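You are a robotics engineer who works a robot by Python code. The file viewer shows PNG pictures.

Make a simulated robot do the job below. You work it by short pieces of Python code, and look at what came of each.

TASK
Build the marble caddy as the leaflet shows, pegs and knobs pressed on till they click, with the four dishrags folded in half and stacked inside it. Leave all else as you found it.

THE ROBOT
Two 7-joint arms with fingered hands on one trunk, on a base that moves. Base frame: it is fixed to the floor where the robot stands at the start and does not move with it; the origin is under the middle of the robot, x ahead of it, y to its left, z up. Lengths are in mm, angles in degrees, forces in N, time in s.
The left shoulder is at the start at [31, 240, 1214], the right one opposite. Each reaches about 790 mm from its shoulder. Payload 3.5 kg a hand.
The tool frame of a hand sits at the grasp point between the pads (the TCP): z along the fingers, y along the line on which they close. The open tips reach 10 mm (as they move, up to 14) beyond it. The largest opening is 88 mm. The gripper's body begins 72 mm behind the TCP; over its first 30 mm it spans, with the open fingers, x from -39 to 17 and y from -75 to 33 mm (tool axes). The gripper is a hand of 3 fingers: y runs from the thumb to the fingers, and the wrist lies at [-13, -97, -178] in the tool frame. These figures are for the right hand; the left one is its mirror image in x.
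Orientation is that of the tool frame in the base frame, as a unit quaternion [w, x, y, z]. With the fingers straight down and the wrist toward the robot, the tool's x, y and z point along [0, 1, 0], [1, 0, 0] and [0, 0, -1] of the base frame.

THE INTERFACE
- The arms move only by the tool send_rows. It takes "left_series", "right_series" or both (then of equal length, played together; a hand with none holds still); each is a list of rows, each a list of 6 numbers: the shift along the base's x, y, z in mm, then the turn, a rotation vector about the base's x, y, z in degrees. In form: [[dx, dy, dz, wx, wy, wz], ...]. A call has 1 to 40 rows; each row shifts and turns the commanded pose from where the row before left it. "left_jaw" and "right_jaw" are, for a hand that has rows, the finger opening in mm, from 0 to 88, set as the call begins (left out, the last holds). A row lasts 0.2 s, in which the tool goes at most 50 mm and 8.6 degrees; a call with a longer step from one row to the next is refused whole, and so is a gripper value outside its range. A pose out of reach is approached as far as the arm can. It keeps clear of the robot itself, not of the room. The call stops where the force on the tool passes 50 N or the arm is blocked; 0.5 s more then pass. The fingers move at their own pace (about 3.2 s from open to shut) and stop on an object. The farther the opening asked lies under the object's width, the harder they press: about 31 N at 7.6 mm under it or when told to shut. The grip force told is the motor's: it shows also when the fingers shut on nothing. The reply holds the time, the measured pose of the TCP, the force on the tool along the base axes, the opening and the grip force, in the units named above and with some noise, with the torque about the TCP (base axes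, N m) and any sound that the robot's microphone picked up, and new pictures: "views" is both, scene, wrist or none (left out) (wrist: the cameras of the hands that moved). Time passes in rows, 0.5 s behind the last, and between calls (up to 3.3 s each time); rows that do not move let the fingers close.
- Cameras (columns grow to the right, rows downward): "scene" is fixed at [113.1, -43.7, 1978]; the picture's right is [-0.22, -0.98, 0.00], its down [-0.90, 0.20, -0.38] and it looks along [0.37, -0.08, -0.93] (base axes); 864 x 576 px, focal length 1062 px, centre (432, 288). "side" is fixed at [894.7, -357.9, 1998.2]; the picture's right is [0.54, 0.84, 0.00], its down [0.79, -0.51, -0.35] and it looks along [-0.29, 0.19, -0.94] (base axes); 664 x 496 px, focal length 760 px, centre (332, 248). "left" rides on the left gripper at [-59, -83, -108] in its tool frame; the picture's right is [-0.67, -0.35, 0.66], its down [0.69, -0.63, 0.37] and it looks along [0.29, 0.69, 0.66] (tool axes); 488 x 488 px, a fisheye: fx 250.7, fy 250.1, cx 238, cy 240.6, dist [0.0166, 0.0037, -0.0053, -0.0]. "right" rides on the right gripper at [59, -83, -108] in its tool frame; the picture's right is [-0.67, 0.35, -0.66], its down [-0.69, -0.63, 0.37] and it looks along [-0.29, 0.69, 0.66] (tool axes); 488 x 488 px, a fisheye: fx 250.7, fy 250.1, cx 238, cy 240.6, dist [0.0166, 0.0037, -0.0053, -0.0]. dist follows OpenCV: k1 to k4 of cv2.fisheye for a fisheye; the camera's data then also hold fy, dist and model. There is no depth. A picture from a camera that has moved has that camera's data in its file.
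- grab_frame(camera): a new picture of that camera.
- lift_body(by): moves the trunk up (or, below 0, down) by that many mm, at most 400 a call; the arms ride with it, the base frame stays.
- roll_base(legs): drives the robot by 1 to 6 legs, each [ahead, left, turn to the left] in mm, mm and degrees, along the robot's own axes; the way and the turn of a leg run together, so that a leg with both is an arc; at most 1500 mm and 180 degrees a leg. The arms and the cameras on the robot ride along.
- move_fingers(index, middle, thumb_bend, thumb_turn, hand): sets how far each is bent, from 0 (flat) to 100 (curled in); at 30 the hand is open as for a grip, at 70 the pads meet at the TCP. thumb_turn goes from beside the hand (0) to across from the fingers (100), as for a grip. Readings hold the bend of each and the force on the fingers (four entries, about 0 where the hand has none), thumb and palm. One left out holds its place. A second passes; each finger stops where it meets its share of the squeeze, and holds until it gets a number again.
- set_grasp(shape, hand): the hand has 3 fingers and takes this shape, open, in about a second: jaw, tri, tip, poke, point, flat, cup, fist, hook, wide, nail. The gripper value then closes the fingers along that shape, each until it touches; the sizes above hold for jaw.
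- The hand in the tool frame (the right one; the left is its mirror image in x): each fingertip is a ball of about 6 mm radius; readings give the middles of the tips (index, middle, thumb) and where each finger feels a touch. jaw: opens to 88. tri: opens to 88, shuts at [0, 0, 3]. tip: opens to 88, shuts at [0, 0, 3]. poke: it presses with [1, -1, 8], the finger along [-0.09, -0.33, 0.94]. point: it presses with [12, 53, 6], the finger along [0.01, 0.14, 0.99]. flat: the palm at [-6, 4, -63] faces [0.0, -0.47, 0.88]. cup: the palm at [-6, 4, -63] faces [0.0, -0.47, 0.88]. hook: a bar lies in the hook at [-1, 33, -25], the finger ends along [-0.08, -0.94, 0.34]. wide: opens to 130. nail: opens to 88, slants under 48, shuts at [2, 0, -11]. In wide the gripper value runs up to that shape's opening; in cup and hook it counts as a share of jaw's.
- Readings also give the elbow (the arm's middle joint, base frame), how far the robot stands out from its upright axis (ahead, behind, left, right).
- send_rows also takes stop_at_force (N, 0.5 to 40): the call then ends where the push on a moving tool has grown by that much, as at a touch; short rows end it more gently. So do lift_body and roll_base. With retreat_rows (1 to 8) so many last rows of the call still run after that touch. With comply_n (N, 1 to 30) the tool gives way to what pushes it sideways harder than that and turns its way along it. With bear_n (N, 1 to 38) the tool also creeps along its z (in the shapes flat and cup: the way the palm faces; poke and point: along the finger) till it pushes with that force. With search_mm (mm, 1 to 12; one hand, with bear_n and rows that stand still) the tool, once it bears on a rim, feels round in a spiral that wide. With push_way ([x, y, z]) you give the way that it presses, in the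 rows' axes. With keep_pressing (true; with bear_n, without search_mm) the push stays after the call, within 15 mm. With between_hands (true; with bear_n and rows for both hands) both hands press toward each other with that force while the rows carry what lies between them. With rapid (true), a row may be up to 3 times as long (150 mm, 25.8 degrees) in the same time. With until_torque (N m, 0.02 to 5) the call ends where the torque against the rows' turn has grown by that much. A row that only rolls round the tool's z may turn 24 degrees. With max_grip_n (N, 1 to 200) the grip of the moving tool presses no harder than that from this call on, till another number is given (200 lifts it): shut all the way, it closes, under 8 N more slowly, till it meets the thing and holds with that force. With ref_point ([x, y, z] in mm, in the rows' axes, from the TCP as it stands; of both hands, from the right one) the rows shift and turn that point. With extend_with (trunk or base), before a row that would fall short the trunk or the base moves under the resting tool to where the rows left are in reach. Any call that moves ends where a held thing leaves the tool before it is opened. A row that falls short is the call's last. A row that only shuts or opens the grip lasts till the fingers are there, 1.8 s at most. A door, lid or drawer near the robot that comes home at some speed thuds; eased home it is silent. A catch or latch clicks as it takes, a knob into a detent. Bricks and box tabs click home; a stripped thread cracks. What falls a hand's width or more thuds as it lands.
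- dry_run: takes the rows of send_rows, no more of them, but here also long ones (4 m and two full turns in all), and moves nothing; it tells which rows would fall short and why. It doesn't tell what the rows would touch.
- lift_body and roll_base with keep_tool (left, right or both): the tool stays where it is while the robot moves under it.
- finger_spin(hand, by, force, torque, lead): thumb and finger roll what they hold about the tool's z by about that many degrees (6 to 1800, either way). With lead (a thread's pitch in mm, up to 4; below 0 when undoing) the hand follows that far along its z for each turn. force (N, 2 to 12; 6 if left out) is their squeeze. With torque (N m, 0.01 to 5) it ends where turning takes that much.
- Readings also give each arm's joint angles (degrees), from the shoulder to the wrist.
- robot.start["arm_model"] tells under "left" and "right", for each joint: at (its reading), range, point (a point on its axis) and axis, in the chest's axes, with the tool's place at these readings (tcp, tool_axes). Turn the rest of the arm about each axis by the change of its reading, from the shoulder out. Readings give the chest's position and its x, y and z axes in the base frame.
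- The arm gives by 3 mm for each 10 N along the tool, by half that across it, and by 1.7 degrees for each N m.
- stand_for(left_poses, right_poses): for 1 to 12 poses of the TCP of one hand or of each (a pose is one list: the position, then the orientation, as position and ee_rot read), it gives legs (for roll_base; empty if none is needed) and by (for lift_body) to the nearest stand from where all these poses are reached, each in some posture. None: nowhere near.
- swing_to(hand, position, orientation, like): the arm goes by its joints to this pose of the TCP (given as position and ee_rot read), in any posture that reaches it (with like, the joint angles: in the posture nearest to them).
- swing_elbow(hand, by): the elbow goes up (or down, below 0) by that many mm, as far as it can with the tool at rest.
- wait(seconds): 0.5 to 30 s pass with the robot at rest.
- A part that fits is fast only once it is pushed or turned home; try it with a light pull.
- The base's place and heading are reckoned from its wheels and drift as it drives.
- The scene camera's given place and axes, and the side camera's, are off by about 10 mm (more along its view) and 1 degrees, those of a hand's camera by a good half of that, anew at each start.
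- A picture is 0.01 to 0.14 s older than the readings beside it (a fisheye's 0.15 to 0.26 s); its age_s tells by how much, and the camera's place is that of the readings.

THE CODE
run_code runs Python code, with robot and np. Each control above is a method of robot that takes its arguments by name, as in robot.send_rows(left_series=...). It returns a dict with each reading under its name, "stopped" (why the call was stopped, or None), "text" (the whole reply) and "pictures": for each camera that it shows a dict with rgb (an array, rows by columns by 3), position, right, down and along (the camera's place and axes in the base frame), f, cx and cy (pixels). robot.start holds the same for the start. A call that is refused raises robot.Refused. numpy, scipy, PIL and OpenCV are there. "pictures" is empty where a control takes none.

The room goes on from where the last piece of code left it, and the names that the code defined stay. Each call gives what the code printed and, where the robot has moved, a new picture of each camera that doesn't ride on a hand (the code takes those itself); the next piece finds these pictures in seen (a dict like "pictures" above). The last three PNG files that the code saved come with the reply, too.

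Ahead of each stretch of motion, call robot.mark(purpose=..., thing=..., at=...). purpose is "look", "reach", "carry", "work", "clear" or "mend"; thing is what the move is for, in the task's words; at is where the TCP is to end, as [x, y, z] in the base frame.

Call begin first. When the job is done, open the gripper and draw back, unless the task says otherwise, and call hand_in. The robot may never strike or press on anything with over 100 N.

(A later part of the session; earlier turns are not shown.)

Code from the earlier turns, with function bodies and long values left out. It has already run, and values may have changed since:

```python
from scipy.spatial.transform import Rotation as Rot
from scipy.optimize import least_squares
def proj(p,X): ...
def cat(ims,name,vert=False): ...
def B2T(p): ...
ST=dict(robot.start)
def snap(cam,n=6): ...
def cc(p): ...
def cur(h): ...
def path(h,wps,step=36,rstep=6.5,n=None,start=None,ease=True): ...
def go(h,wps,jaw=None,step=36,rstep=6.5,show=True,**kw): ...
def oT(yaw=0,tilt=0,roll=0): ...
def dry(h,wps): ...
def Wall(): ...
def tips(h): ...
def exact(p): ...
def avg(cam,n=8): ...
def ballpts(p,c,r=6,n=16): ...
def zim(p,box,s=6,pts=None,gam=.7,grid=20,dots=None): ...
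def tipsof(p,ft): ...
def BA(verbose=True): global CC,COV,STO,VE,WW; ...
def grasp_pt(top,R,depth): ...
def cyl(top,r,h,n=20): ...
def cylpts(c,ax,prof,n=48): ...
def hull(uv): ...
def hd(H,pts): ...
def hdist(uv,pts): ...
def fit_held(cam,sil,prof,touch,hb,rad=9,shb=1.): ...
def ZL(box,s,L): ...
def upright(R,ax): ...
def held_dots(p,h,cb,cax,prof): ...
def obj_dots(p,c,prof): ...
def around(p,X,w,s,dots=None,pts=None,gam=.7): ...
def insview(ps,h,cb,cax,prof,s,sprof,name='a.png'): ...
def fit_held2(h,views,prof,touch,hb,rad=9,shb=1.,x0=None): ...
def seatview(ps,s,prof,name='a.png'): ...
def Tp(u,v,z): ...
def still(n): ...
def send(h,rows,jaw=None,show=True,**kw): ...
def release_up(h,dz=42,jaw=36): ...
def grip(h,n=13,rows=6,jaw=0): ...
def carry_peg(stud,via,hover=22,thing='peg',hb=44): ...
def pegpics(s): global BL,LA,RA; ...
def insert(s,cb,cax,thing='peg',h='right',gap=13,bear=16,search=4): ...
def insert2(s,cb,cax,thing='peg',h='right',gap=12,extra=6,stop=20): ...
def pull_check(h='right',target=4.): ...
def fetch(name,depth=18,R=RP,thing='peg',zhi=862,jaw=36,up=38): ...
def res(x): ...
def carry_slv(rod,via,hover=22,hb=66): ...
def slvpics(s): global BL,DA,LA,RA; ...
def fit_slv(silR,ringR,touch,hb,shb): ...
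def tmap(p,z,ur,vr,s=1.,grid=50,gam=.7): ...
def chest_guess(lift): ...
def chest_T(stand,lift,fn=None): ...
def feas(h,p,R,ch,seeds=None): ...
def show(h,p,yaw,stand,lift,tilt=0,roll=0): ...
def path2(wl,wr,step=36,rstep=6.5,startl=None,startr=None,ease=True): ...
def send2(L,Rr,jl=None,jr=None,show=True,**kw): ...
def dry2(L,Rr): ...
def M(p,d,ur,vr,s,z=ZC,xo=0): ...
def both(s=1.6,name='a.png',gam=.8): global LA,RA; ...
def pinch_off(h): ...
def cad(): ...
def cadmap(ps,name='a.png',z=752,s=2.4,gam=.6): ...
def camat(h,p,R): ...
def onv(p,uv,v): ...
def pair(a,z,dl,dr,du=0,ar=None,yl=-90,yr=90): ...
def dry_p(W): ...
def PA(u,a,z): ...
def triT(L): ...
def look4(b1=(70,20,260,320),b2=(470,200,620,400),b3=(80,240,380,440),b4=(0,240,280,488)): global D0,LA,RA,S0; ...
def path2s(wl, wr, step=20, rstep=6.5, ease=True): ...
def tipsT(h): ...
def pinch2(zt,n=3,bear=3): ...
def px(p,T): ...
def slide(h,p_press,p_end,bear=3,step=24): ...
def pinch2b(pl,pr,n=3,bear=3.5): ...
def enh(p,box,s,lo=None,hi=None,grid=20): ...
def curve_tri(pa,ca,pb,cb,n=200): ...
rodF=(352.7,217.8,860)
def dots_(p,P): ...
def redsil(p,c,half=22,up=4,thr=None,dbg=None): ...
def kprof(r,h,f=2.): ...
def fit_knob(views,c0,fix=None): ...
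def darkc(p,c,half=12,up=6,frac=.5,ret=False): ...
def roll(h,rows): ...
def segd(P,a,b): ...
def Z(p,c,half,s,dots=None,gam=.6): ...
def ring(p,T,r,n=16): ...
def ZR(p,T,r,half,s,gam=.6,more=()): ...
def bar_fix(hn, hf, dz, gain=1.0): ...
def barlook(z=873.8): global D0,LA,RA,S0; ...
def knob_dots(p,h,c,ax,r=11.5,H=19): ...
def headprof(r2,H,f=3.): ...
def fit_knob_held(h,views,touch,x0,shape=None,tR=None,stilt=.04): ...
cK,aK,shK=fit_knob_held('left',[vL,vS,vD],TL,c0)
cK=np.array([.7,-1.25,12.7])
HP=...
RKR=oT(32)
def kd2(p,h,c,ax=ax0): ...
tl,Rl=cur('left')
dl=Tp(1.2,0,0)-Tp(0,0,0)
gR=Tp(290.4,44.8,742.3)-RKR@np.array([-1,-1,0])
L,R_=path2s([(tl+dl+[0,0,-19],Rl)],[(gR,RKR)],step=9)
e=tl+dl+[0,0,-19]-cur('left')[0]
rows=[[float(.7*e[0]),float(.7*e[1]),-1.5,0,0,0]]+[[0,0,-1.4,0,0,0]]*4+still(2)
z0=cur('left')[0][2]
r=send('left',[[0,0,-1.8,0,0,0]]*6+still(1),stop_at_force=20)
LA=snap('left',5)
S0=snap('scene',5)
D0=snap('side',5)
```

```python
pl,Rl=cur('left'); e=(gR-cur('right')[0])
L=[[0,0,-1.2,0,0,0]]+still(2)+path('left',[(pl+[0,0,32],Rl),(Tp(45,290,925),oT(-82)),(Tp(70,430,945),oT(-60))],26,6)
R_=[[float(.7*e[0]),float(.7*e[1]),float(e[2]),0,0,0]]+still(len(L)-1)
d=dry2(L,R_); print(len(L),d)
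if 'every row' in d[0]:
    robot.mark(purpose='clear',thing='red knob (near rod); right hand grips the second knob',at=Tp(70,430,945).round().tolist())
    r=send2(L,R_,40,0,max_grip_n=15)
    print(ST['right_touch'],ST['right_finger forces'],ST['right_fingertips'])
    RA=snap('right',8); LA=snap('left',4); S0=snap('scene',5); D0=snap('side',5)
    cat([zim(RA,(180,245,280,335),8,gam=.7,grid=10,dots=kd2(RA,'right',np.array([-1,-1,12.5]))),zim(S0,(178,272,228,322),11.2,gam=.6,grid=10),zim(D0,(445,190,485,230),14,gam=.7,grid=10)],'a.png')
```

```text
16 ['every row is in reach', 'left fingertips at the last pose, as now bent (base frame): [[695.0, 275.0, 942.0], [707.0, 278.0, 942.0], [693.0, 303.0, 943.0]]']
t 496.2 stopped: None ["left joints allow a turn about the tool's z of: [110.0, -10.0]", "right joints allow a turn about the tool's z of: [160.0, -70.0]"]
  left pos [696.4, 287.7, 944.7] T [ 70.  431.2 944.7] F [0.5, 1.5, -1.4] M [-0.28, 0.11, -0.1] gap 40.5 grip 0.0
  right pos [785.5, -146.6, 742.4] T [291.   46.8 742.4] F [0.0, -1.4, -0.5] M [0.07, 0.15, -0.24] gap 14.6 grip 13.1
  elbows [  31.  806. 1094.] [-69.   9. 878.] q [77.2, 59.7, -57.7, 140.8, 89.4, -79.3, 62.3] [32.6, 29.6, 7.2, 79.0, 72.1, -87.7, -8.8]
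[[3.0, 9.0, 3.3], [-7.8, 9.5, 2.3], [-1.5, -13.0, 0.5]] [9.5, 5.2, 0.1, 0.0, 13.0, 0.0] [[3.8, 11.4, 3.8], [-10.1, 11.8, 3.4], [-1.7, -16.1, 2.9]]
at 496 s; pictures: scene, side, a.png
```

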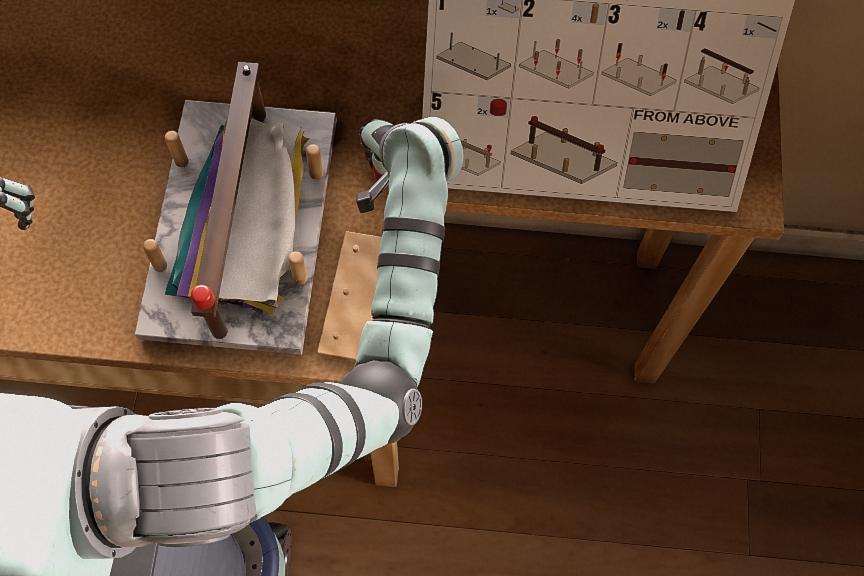

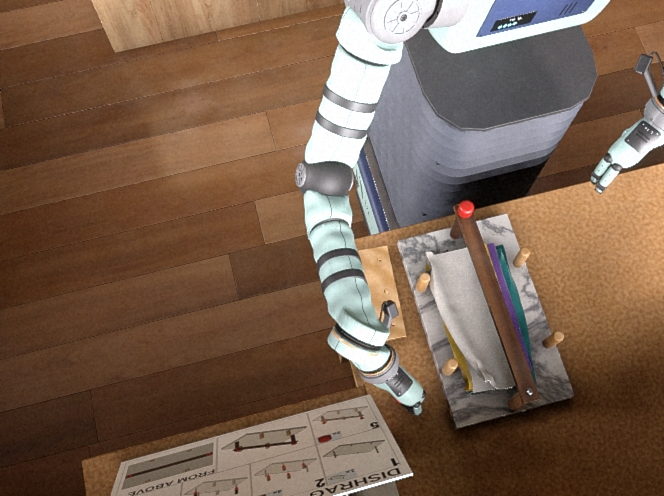

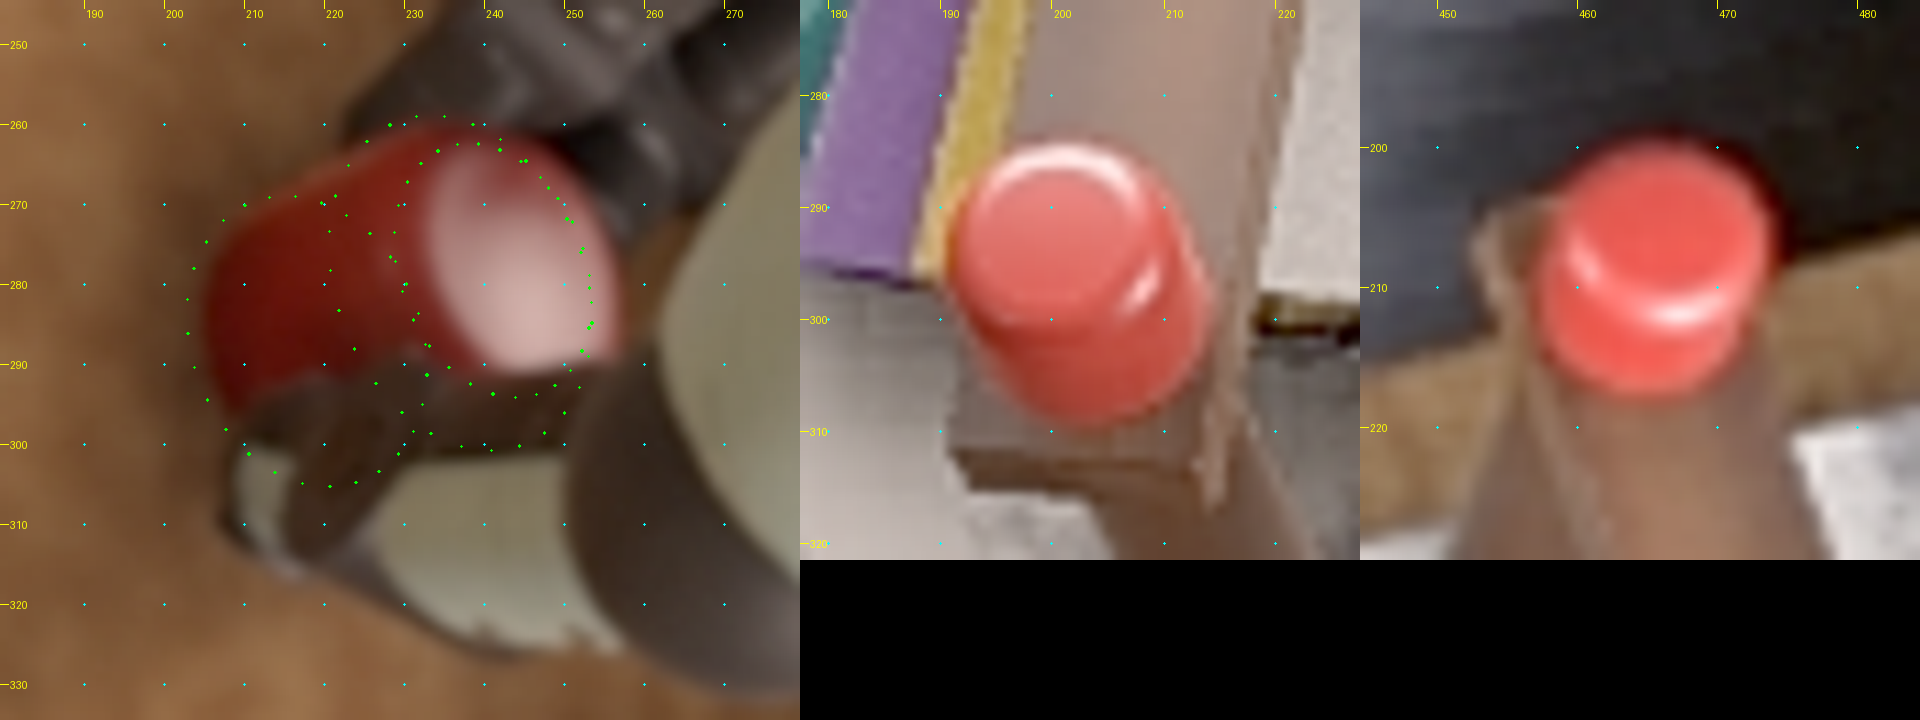

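```python
vR=(RA,[(257,286),(256.5,280),(255,274),(252,267.5),(248,263),(243,260.3),(237,259.5),(231,260.3)],[(219,266.5),(213,269.8),(209,273),(206,278),(204.8,284),(205.3,290),(208,296)])
TR=np.array(ST['right_touch'])
cR,aR,_=fit_knob_held('right',[vR],TR,np.array([-1,-1,12.]),shape=shK,stilt=.02)
RKF=oT(85); tF=Tp(352.7,217.8,860+22)-RKF@cR; p0,R0=cur('right')
wps=[(p0+[0,0,30],R0),(Tp(296,66,850),oT(40)),(Tp(325,150,903),oT(66)),(tF+[0,0,6],RKF),(tF,RKF)]
R_=path('right',wps,28,6.5)
HPc=HP.copy(); HPc[:3]=[[5,18,12],[-9,18,12],[0,-20,12]]; HPc[3:6,1]*=.8
for i,(b,Rb) in enumerate(roll('right',R_)):
    Hr=np.array([B2T(b+Rb@x) for x in HPc])
    print(i,B2T(b).round(),'leaflet edge',segd(Hr,np.array([275,3,736.]),np.array([425,3,994.])).min().round(),'peg',segd(Hr,np.array([271.6,129,750.]),np.array([271.6,129,812.])).min().round(),'bar',segd(Hr,np.array([30,219,850.]),np.array([365,218,850.])).min().round())
print(robot.dry_run(right_series=R_)['text'][:200])
```

```text
bottom [-1.02 -0.78 11.19] axis [-0.01 -0.01 -1.  ] tilt 0.5 shape [11.2 11.9 20.6] rms 0.61 [-0.1 -0.6 -0.4  0.5  0.8  0.  -0.6 -0.1  1.   0.2 -0.4 -0.3 -0.   0.4 -0.1 -0.8  1.6  1.4]
0 [291.  47. 742.] leaflet edge 29.0 peg 61.0 bar 154.0
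1 [291.  47. 754.] leaflet edge 29.0 peg 61.0 bar 149.0
2 [291.  47. 774.] leaflet edge 29.0 peg 61.0 bar 141.0
3 [292.  50. 800.] leaflet edge 35.0 peg 63.0 bar 133.0
4 [293.  56. 826.] leaflet edge 48.0 peg 67.0 bar 125.0
5 [296.  64. 847.] leaflet edge 61.0 peg 65.0 bar 120.0
6 [299.  76. 863.] leaflet edge 77.0 peg 66.0 bar 114.0
7 [305.  93. 879.] leaflet edge 91.0 peg 71.0 bar 107.0
8 [312. 113. 892.] leaflet edge 97.0 peg 81.0 bar 92.0
9 [320. 135. 901.] leaflet edge 96.0 peg 87.0 bar 76.0
10 [327. 156. 903.] leaflet edge 98.0 peg 93.0 bar 60.0
11 [337. 182. 903.] leaflet edge 109.0 peg 105.0 bar 44.0
12 [347. 207. 902.] leaflet edge 129.0 peg 121.0 bar 40.0
13 [352. 218. 900.] leaflet edge 139.0 peg 129.0 bar 42.0
14 [352. 219. 893.] leaflet edge 139.0 peg 126.0 bar 36.0
every row is in reach
right fingertips at the last pose, as now bent (base frame): [[898.0, 10.0, 889.0], [910.0, 4.0, 890.0], [891.0, -18.0, 890.0]]
at 496 s; pictures: scene, side
```

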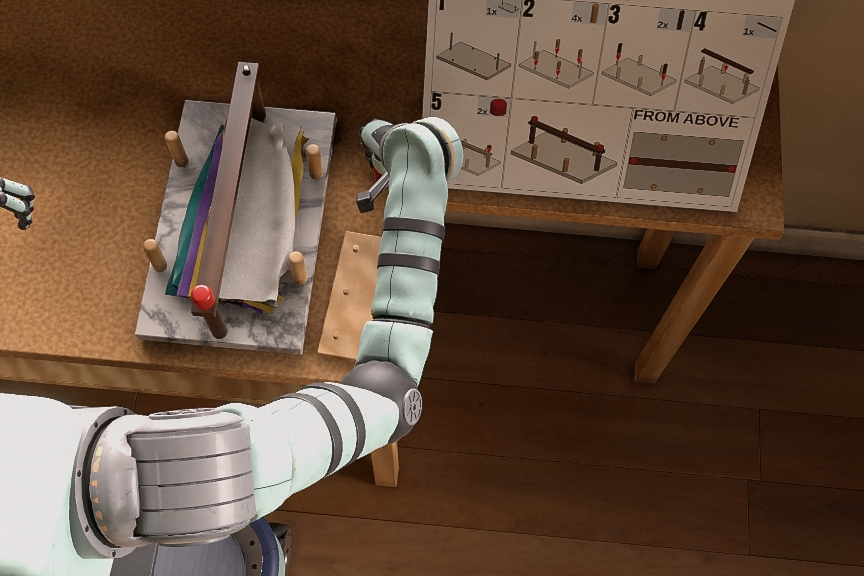

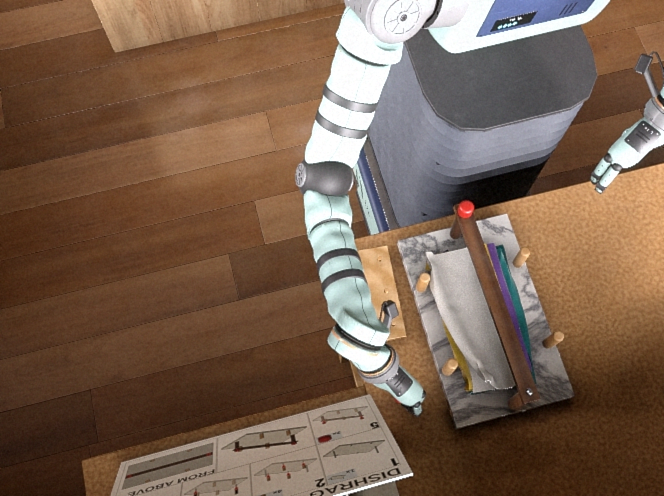

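```python
robot.mark(purpose='carry',thing='red knob (far rod)',at=tF.round().tolist())
r=send('right',R_); print(B2T(ST['right_elbow']).round(),ST['right_touch'])
RA=snap('right',8); LA=snap('left',6); S0=snap('scene',8); D0=snap('side',8)
t,R=cur('right'); print('knob bottom',B2T(t+R@cR).round(2),Rot.from_matrix(R@RKF.T).as_rotvec(degrees=True).round(2))
cS=px(S0,B2T(t)); cD=px(D0,B2T(t)); cL=px(LA,(352.7,217.8,875))
cat([zim(RA,(175,250,265,330),9,gam=.7,grid=10,dots=kd2(RA,'right',cR)+ring(RA,(352.7,217.8,859),3.8)+ring(RA,(352.7,217.8,850),4.8)),Z(S0,cS+[0,5],24,15,kd2(S0,'right',cR)+ring(S0,rodF,3.8))],'a.png')
cat([Z(D0,cD,20,14,kd2(D0,'right',cR)),Z(LA,cL,25,11,kd2(LA,'right',cR)+ring(LA,rodF,3.8)),zim(RA,(180,275,225,320),12.4,gam=.7,grid=10)],'b.png')
```

```text
t 500.2 stopped: None ["right joints allow a turn about the tool's z of: [190.0, -10.0]"]
  right pos [896.9, -3.3, 893.4] T [351.8 217.9 893.4] F [0.2, -0.6, -0.3] M [0.14, -0.03, -0.02] gap 13.9 grip 14.9
[  74.   87. 1007.] [[5.4, 9.2, 2.8], [-6.6, 9.4, 3.3], [-0.6, -12.5, 1.7]]
knob bottom [352.69 217.07 882.2 ] [ 0.36  0.04 -0.24]
at 500 s; pictures: scene, side, a.png, b.png
```

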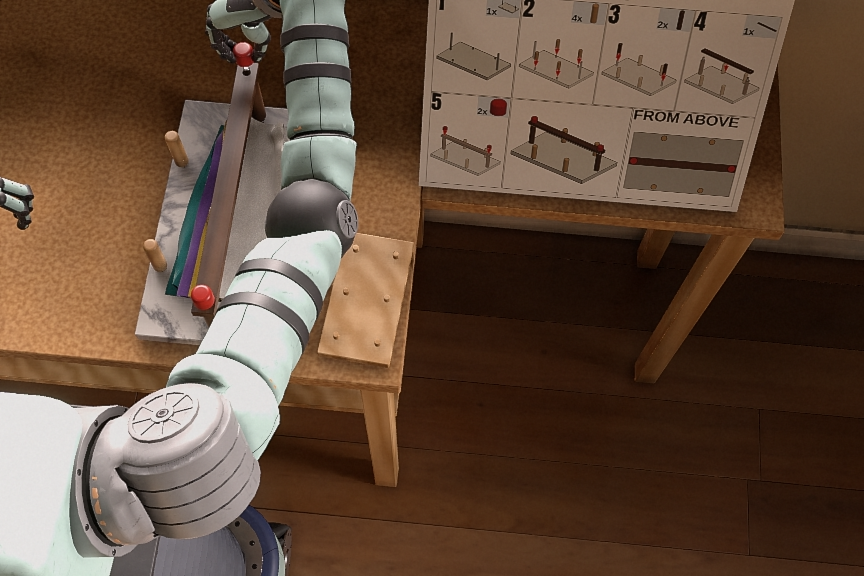

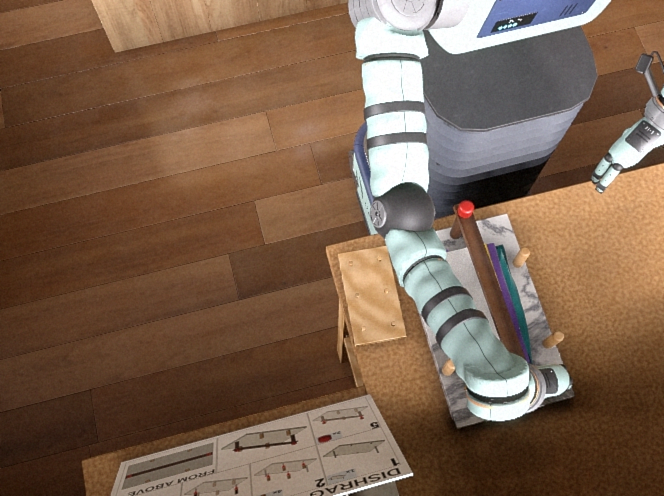

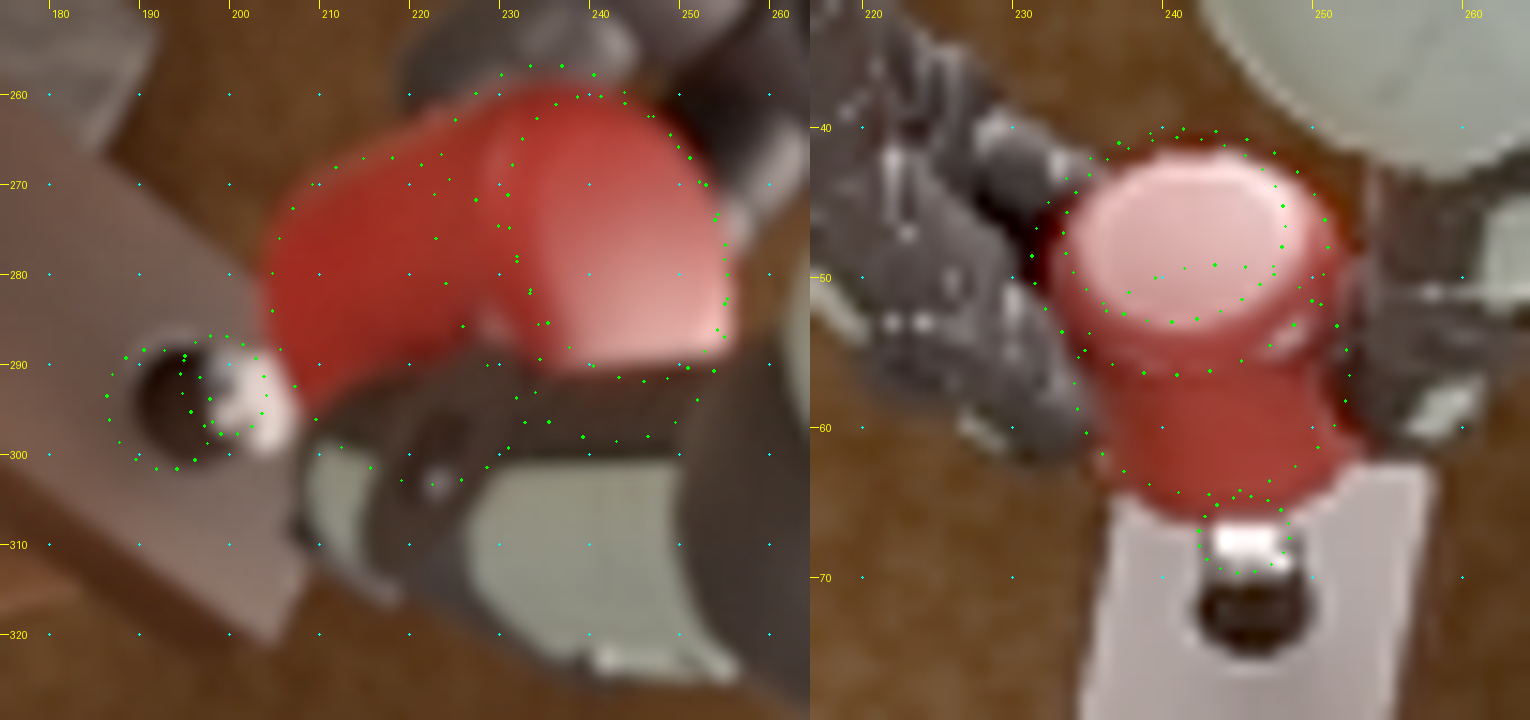

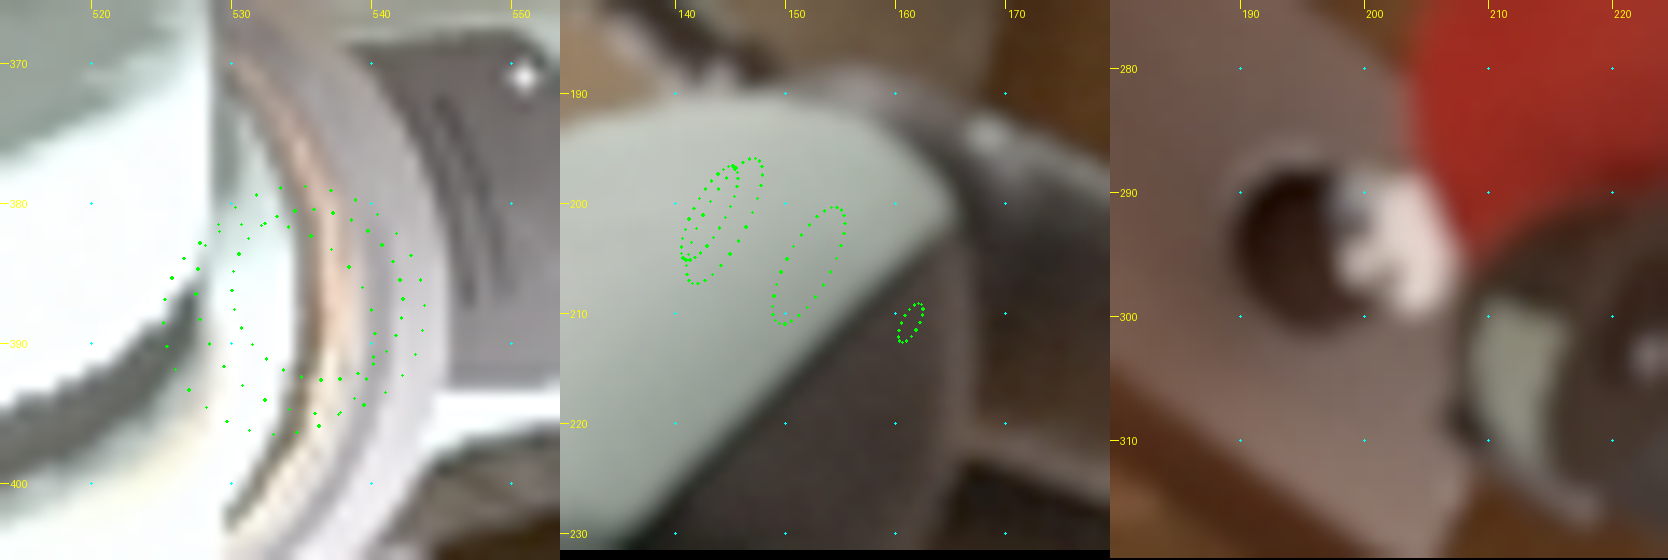

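```python
vR=(RA,[(256,285),(255.6,279),(254,273),(251,266.5),(247,262),(242,259.5),(236,259),(230,259.8)],[(218,265),(212,268),(208,271),(204.8,276),(203.4,282),(204,288),(206.5,293.5)])
TR2=(TR+np.array(ST['right_touch'])+np.array([[5.4,9.2,2.8],[-6.6,9.4,3.3],[-0.6,-12.5,1.7]]))/3
cR,aR,_=fit_knob_held('right',[vR],TR2,cR,shape=shK,stilt=.03)
vS=(S0,[(232.5,48),(233.2,52),(236,43.3),(240,41.7),(244,41.5),(248,43),(251,46),(252.3,50)],[(235.6,60),(237.5,63.7),(240.5,65.7),(244,66.3),(248,65.8),(251.3,63.8),(253.2,61)])
t,R=cur('right')
def res(x):
    d=x; P=lambda prof: cylpts(cR,aR,prof)@R.T+t+d
    r=[hdist(proj(cc(S0),P(headprof(shK[1],shK[2]))),vS[1])/.5/2,hdist(proj(cc(S0),P([(0,shK[0]),(15,shK[0])])),vS[2])/.5/2]
    q=cc(RA)
    r.append((proj(q,Tp(352.7,217.8,859.3)-d)[0]-[202.2,293.8])/.7); r.append((proj(q,Tp(352.7,217.8,850)-d)[0]-[195.3,294.8])/1.); r.append(d/2.5)
    return np.concatenate(r)
s=least_squares(res,np.zeros(3)); dT=B2T(t+s.x)-B2T(t); print('hand offset (T)',dT.round(2),s.fun.round(1)); kb=B2T(t+s.x+R@cR); print('knob bottom',kb.round(2),'axis',(B2T(t+R@aR*20)-B2T(t)).round(2))
J=s.jac; print('sd',np.sqrt(np.diag(np.linalg.inv(J.T@J))).round(2))
```

```text
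bottom [ 0.12 -0.4  11.39] axis [-0.04 -0.03 -1.  ] tilt 2.5 shape [11.2 11.9 20.6] rms 0.66 [ 0.2 -0.2 -0.3  0.5  0.7 -0.2 -1.2 -0.3  1.2  0.3 -0.1  0.1  0.4  0.3 -0.6 -0.5  1.4  1.2]
hand offset (T) [-3.03 -2.17  2.15] [ 0.2 -0.6  0.1 -0.   0.  -0.1 -0.1  0.1 -0.8 -0.5 -0.2 -0.   0.4  0.5  0.6  0.3 -1.5 -0.1  0.7 -1.4 -0.4  0.9]
knob bottom [348.57 215.38 884.16] axis [ 0.7  -0.69 19.98]
sd [0.85 0.42 1.25]
at 500 s; pictures: none, as the robot has not moved
```

```python
def res2(x): return np.r_[res(x)[:-3],x[:2]/2.,x[2]/.6]
s=least_squares(res2,np.zeros(3)); kb=B2T(t+s.x+R@cR); print('knob bottom',kb.round(2),(B2T(t+s.x)-B2T(t)).round(2),s.fun.round(1))
RF0,tF0,RF0R=RA,t,R
sh=np.array([352.7,217.8,0])-kb; sh[2]=0; print('shift',sh.round(2)); sh=.9*sh
tgt=t+Tp(*sh)-Tp(0,0,0)+[0,0,-18]
robot.mark(purpose='work',thing='red knob (far rod)',at=(tgt-[0,0,14]).round().tolist())
c=tgt-t; rows=[[float(c[0]*w),float(c[1]*w),float(c[2]*w2),0,0,0] for w,w2 in ((.45,.2),(.4,.35),(.15,.3),(0,.15))]
r=send('right',rows); t,R=cur('right'); print('err',(tgt-t).round(2))
RA=snap('right',8); S0=snap('scene',8)
off=s.x
def kd3(p,d): 
    P=np.vstack([cylpts(cR,aR,[(0,11.2)],28),cylpts(cR,aR,[(17.6,11.9),(20.6,8.9)],28)]); return list(proj(cc(p),t+d+P@R.T))
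def ideal(p,z): 
    P=np.vstack([cylpts(Tp(352.7,217.8,z),np.array([0,0,1.]),[(0,11.2)],28),cylpts(Tp(352.7,217.8,z),np.array([0,0,1.]),[(17.6,11.9),(20.6,8.9)],28)]); return list(proj(cc(p),P))
zb=B2T(t+R@cR)[2]; print(zb)
cat([zim(RA,(175,250,265,330),9,gam=.7,grid=10,dots=kd3(RA,0)),Z(S0,(244,62),24,15,ideal(S0,zb))],'a.png')
```

```text
knob bottom [349.5  216.13 882.39] [-2.1  -1.43  0.38] [-0.  -0.9  0.1  0.1  0.2  0.2  0.3  0.4 -1.1 -0.8 -0.4 -0.1  0.4  0.6  0.8  0.3 -2.1 -0.2  0.3 -1.2 -0.3  0.6]
shift [3.2  1.67 0.  ]
t 501.5 stopped: None ["right joints allow a turn about the tool's z of: [180.0, -10.0]"]
  right pos [899.9, -2.6, 875.4] T [354.4 219.5 875.4] F [1.7, 0.5, 0.1] M [-0.18, 0.3, -0.18] gap 15.3 grip 10.2
err [ 0.21 -0.17  0.  ]
864.0091406722347
at 502 s; pictures: scene, side, a.png
```

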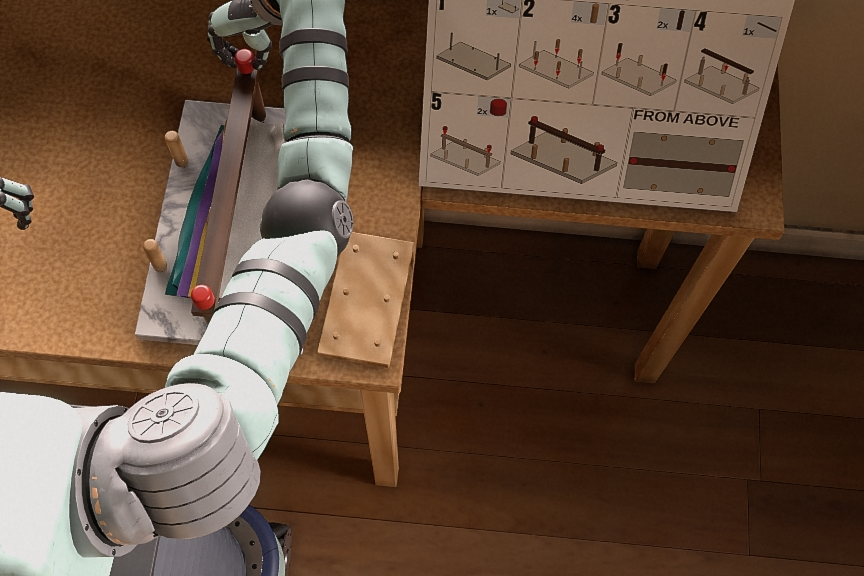

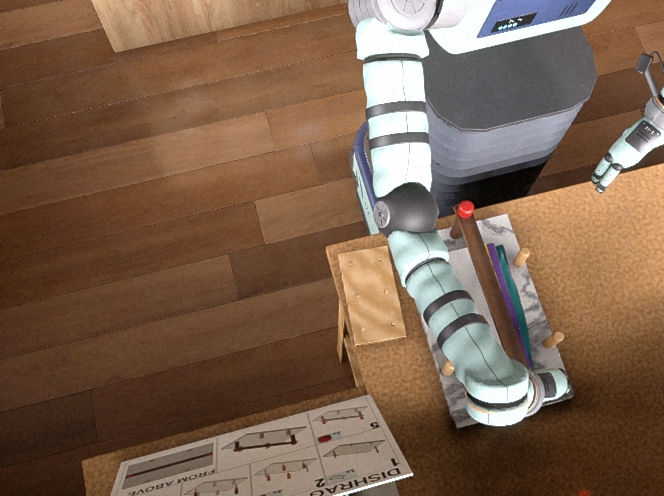

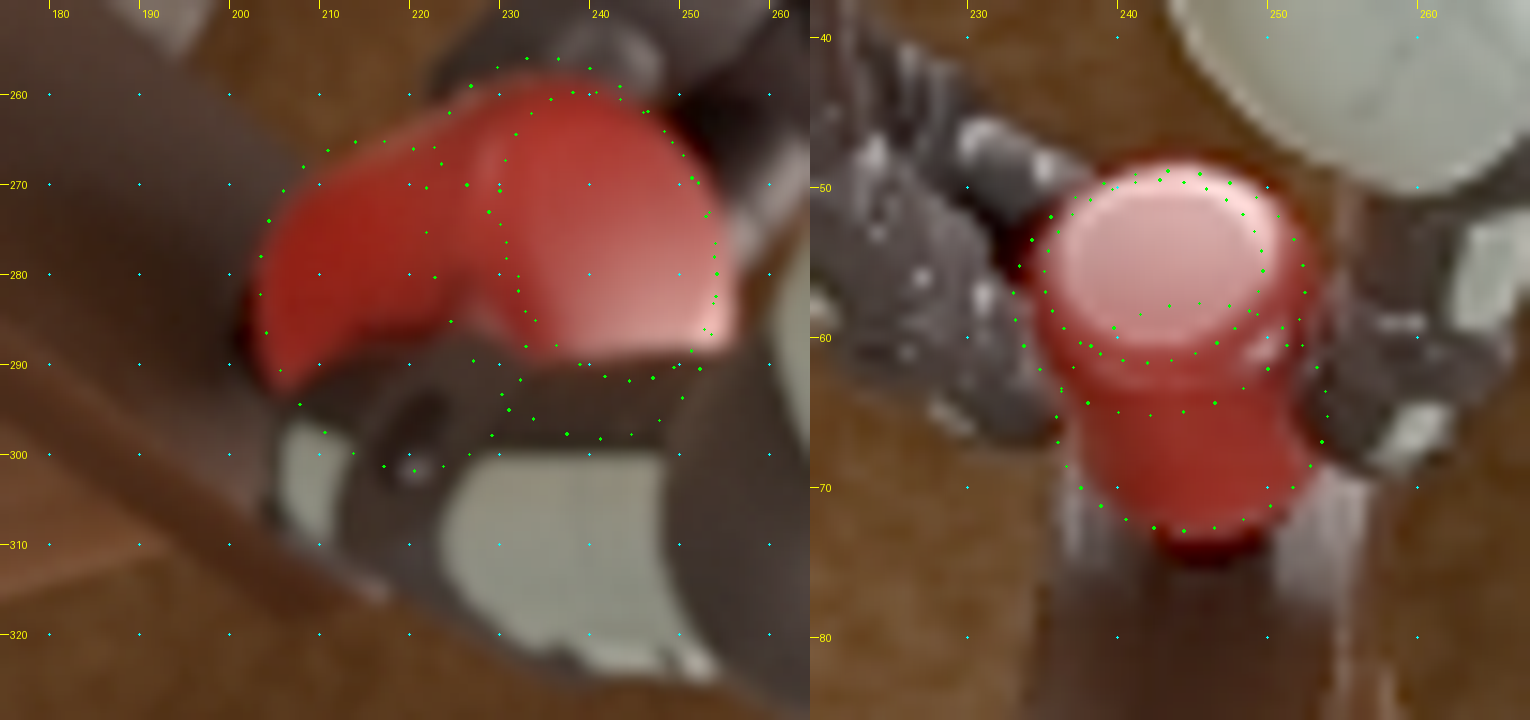

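```python
print(ST['right_touch'],ST['right_finger forces'],ST['right_fingertips'])
c=Tp(.6,.7,0)-Tp(0,0,0); z0=cur('right')[0][2]
rows=[[float(c[0]),float(c[1]),-1.6,0,0,0]]+[[0,0,-1.7,0,0,0]]*4+still(2)
r=send('right',rows,stop_at_force=7); t,R=cur('right'); print('went',(t[2]-z0).round(2),'knob bottom',B2T(t+R@cR).round(1),ST['right_touch'],r.get('right_mean force'))
RA=snap('right',5); S0=snap('scene',5)
cat([zim(RA,(175,250,265,330),9,gam=.7,grid=10,dots=kd3(RA,0)),Z(S0,(244,62),24,15,ideal(S0,B2T(t+R@cR)[2]))],'a.png')
```

```text
[[3.1, 10.2, 3.5], [-8.2, 7.6, 1.5], [-0.4, -13.9, 0.1]] [8.4, 3.0, 0.1, 0.0, 10.4, 0.0] [[4.6, 11.6, 3.8], [-10.4, 11.9, 2.8], [1.2, -15.9, 1.9]]
t 503.1 stopped: stopped in row 6 (right hand): the force on the tool changed by as much as was asked; the commanded pose now lies on the row's line, as far along as the tool got ["right joints allow a turn about the tool's z of: [180.0, -10.0]", "stopped in row 6 (right hand): the force on the tool changed by as much as was asked; the commanded pose now lies on the row's line, as far along as the tool got"]
  right pos [900.7, -1.2, 872.6] T [354.7 221.1 872.6] F [0.9, 0.0, 1.9] M [-0.2, 0.1, -0.1] gap 14.6 grip 14.8
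went -2.8 knob bottom [354.5 220.7 861.2] [[5.4, 8.2, 2.6], [-7.9, 8.9, 3.2], [-1.5, -11.4, 2.3]] None
at 503 s; pictures: scene, side, a.png
```

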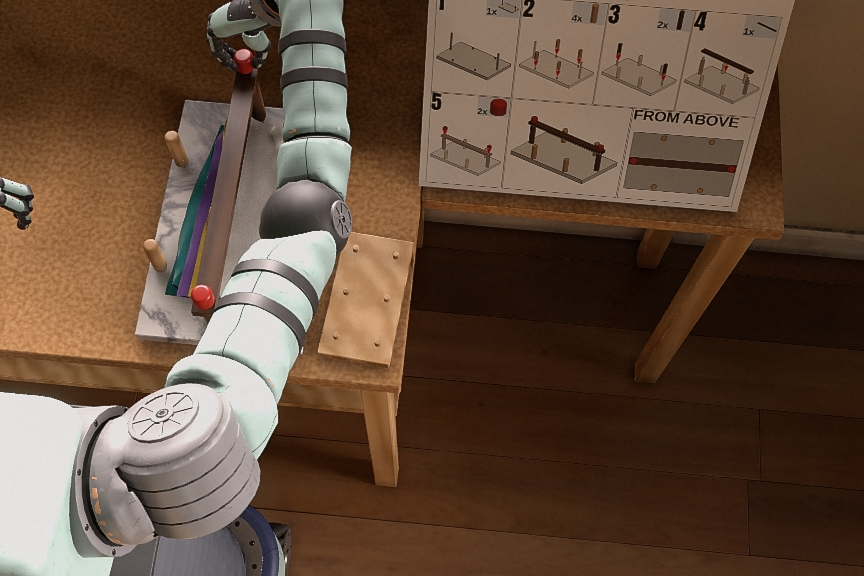

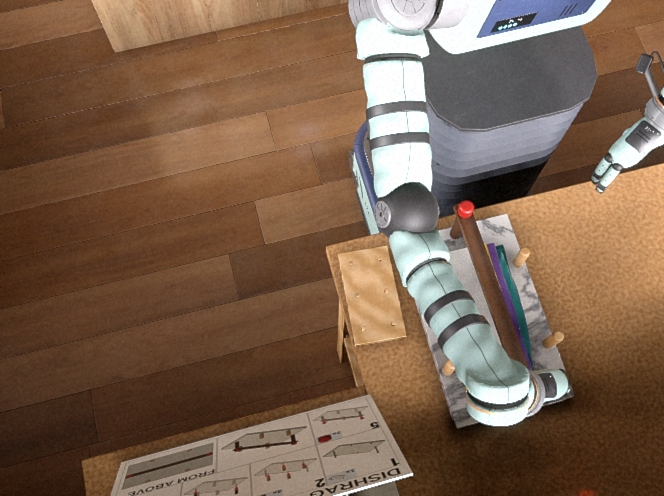

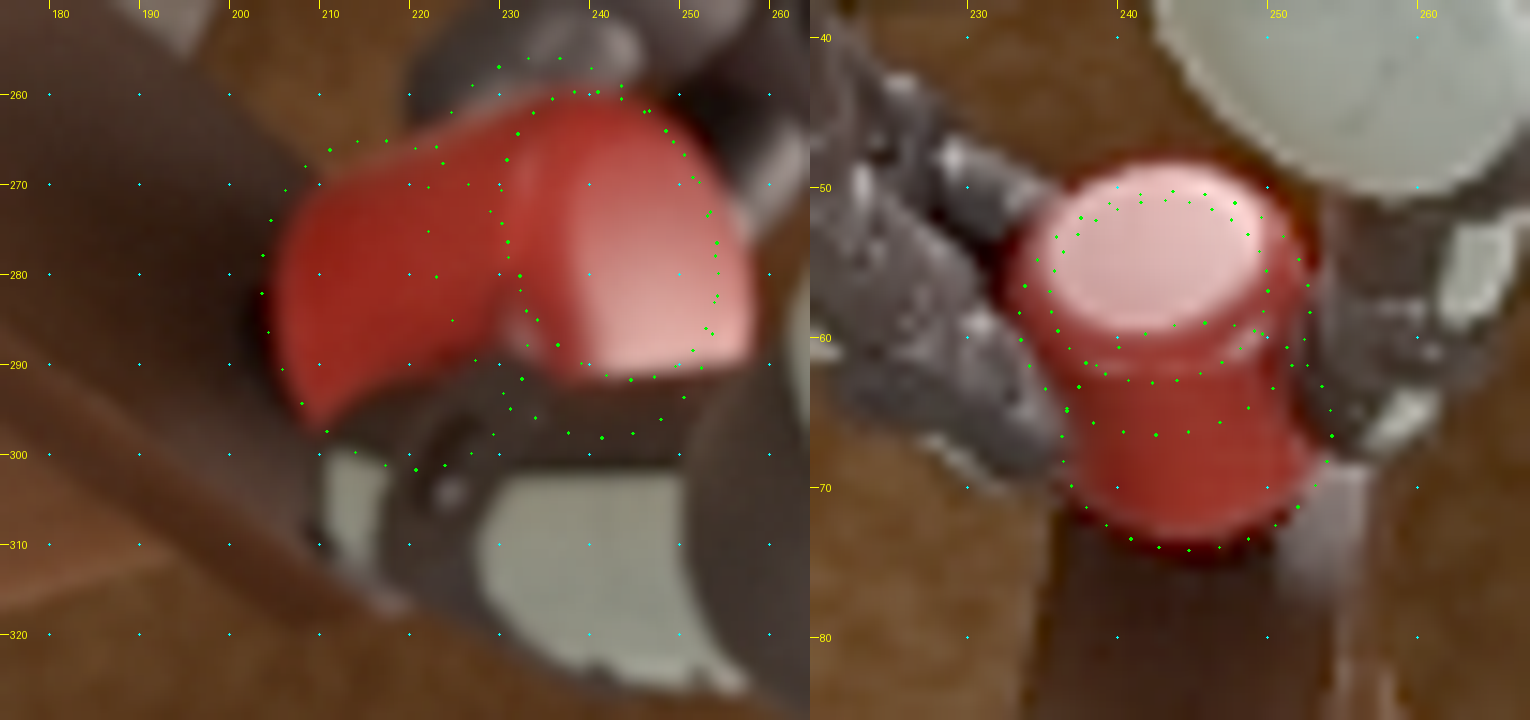

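```python
RA=snap('right',8); S0=snap('scene',8); t,R=cur('right')
r_=robot.wait(seconds=.5) if False else None
cat([zim(RA,(195,250,265,305),13,gam=.7,grid=5),zim(S0,(228,42,260,80),19,gam=.6,grid=5)],'a.png')
print(ST['right_touch'],ST['right_fingertips'],ST['right_contact_force'])
```

```text
[[5.4, 8.2, 2.6], [-7.9, 8.9, 3.2], [-1.5, -11.4, 2.3]] [[5.8, 10.7, 2.9], [-8.3, 12.9, 2.7], [-0.8, -16.0, 2.2]] [0.9, 0.0, 1.9]
at 503 s; pictures: a.png
```

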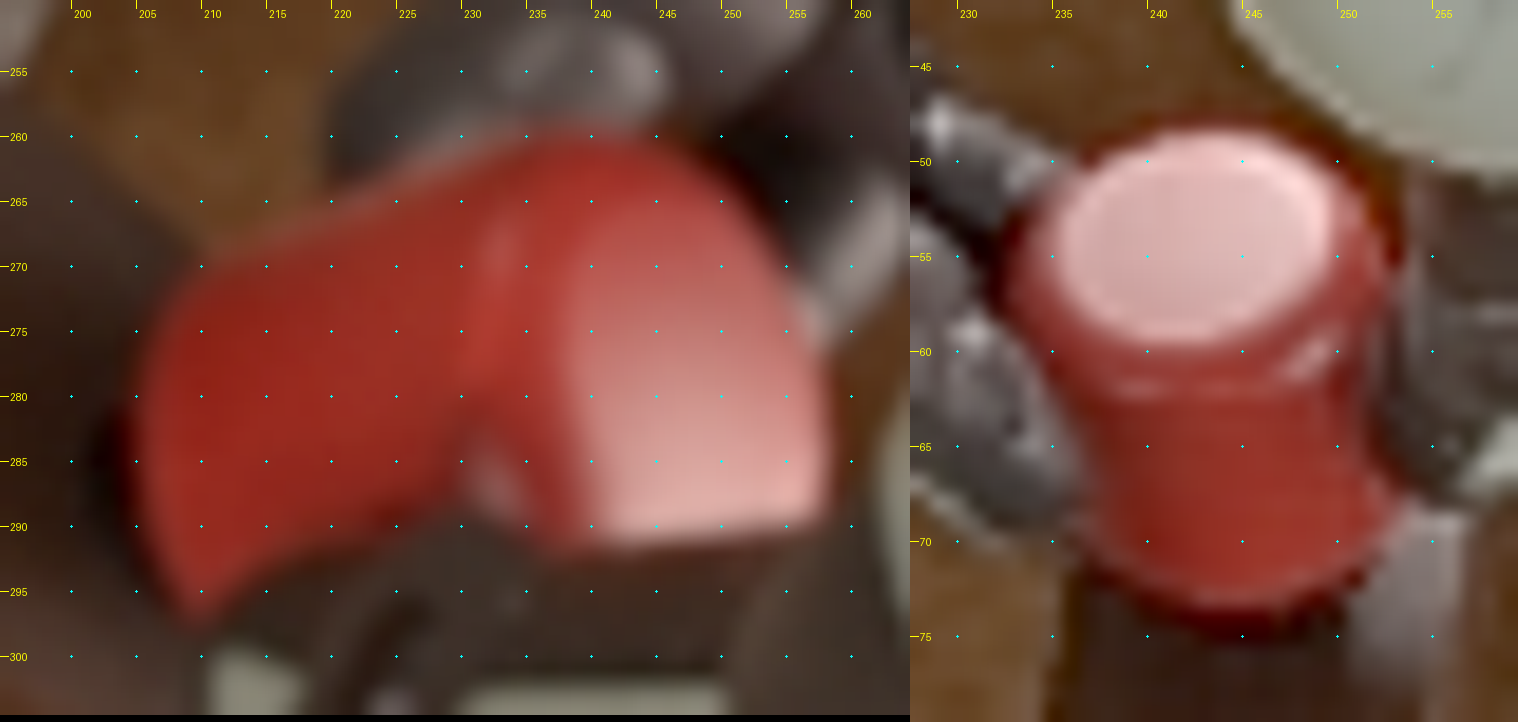

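```python
vR=(RA,[(258,286),(257.7,280),(256.3,274),(253.5,268),(250,263.3),(245,260.3),(239.5,259.3),(234,260)],[(221,265.3),(214,268.3),(210,270.7),(206.5,275.5),(204.8,281),(204.8,287),(206.3,293),(208.5,297)])
vS=(S0,[(232.8,56),(233.8,59),(234.3,52.5),(237,49.8),(240,48.4),(244,47.9),(248,49),(251,52),(252.5,55.5)],[(236.2,68),(238,71.2),(241,73),(244.5,73.5),(248,72.8),(251,71),(253,68.3)])
cR2,aR2,_=fit_knob_held('right',[vR],np.array(ST['right_touch']),cR,shape=shK,stilt=.08)
print('by hand cam + offset: bottom',B2T(t+off+R@cR2).round(2),'axis',(B2T(t+R@aR2*20)-B2T(t)).round(2))
def rs(x):
    ax=np.array([x[3],x[4],1.]); ax/=np.linalg.norm(ax); c=Tp(*x[:3]); axB=Tp(*ax)-Tp(0,0,0)
    return np.r_[hdist(proj(cc(S0),cylpts(c,axB,headprof(shK[1],shK[2]))),vS[1])/.4,hdist(proj(cc(S0),cylpts(c,axB,[(0,shK[0]),(15,shK[0])])),vS[2])/.4,(x[2]-860)/.5,x[3:]/.1]
s=least_squares(rs,[353,218,860,0,0],x_scale=[1,1,1,.02,.02]); print('scene: bottom',s.x[:3].round(2),'axis*20',(s.x[3:]*20).round(2),s.fun.round(1))
# the seated near knob as a check of the method
SN=S0; vN=(S0,[(190.7,293),(191.7,289),(195,285.5),(200,284.2),(205,285),(209,288.3)],[(196,305),(199,308.3),(203.5,309.5),(208,308.3),(212,304.5),(213.7,300)])
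def rn(x):
    c=Tp(*x[:3]); axB=np.array([0,0,1.])
    return np.r_[hdist(proj(cc(S0),cylpts(c,axB,headprof(shK[1],shK[2]))),vN[1])/.4,hdist(proj(cc(S0),cylpts(c,axB,[(0,shK[0]),(15,shK[0])])),vN[2])/.4,(x[2]-850)/.5]
s2=least_squares(rn,[42,219,850]); print('near knob',s2.x.round(2),s2.fun.round(1))
```

```text
bottom [-0.19 -0.67 10.34] axis [-0.06 -0.03 -1.  ] tilt 4.1 shape [11.2 11.9 20.6] rms 0.68 [ 0.7  0.3  0.3  0.7  1.2  0.4 -0.3 -0.6  0.5 -0.4 -0.2  0.2  0.7  0.9  1.2  1.  -0.3  1.4 -1. ]
by hand cam + offset: bottom [352.74 219.01 862.63] axis [ 1.28 -0.88 19.94]
scene: bottom [354.31 218.89 860.07] axis*20 [2.3  0.09] [ 0.9 -0.8  0.4  0.9  1.2  1.4  1.1 -0.1  0.1 -0.5  0.6  1.3  1.5  1.3  0.8 -0.   0.1  1.1  0. ]
near knob [ 42.27 219.51 850.01] [-0.5  0.9  1.5  0.4 -0.2 -1.5 -1.7  0.1  1.1  0.9  0.2  0.3  0. ]
at 503 s; pictures: none, as the robot has not moved
```

```python
robot.mark(purpose='mend',thing='red knob (centre it on the far rod)',at=(t-[0,0,6]).round().tolist())
T2=lambda d: Tp(*d)-Tp(0,0,0)
sh=T2((-1.3,-1.4,0)); w=T2((-.8,-3.7,0)); ref=(R@cR2).tolist()
rows=[[0,0,1.8,0,0,0]]+[[float(sh[0]/2),float(sh[1]/2),0,float(w[0]/2),float(w[1]/2),0]]*2+still(1)
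b0=t+R@cR2
r=send('right',rows,ref_point=ref); t,R=cur('right'); print('bottom moved',(B2T(t+R@cR2)-B2T(b0)).round(2),ST['right_touch'])
RA=snap('right',8); S0=snap('scene',8); cR,aR=cR2,aR2
cat([zim(RA,(175,250,265,330),9,gam=.7,grid=10,dots=kd3(RA,0)),Z(S0,(244,62),24,15,ideal(S0,860+(t+R@cR2-b0)[2]))],'a.png')
```

```text
t 504.2 stopped: None ["right joints allow a turn about the tool's z of: [190.0, -20.0]"]
  right pos [898.8, -1.9, 873.5] T [353.1 219.8 873.5] F [-0.1, -0.2, -1.0] M [0.15, 0.11, -0.13] gap 14.6 grip 11.1
bottom moved [-0.93 -1.37  0.93] [[3.6, 9.2, 3.4], [-8.4, 8.0, 1.7], [-0.2, -13.4, 2.2]]
at 504 s; pictures: scene, side, a.png
```

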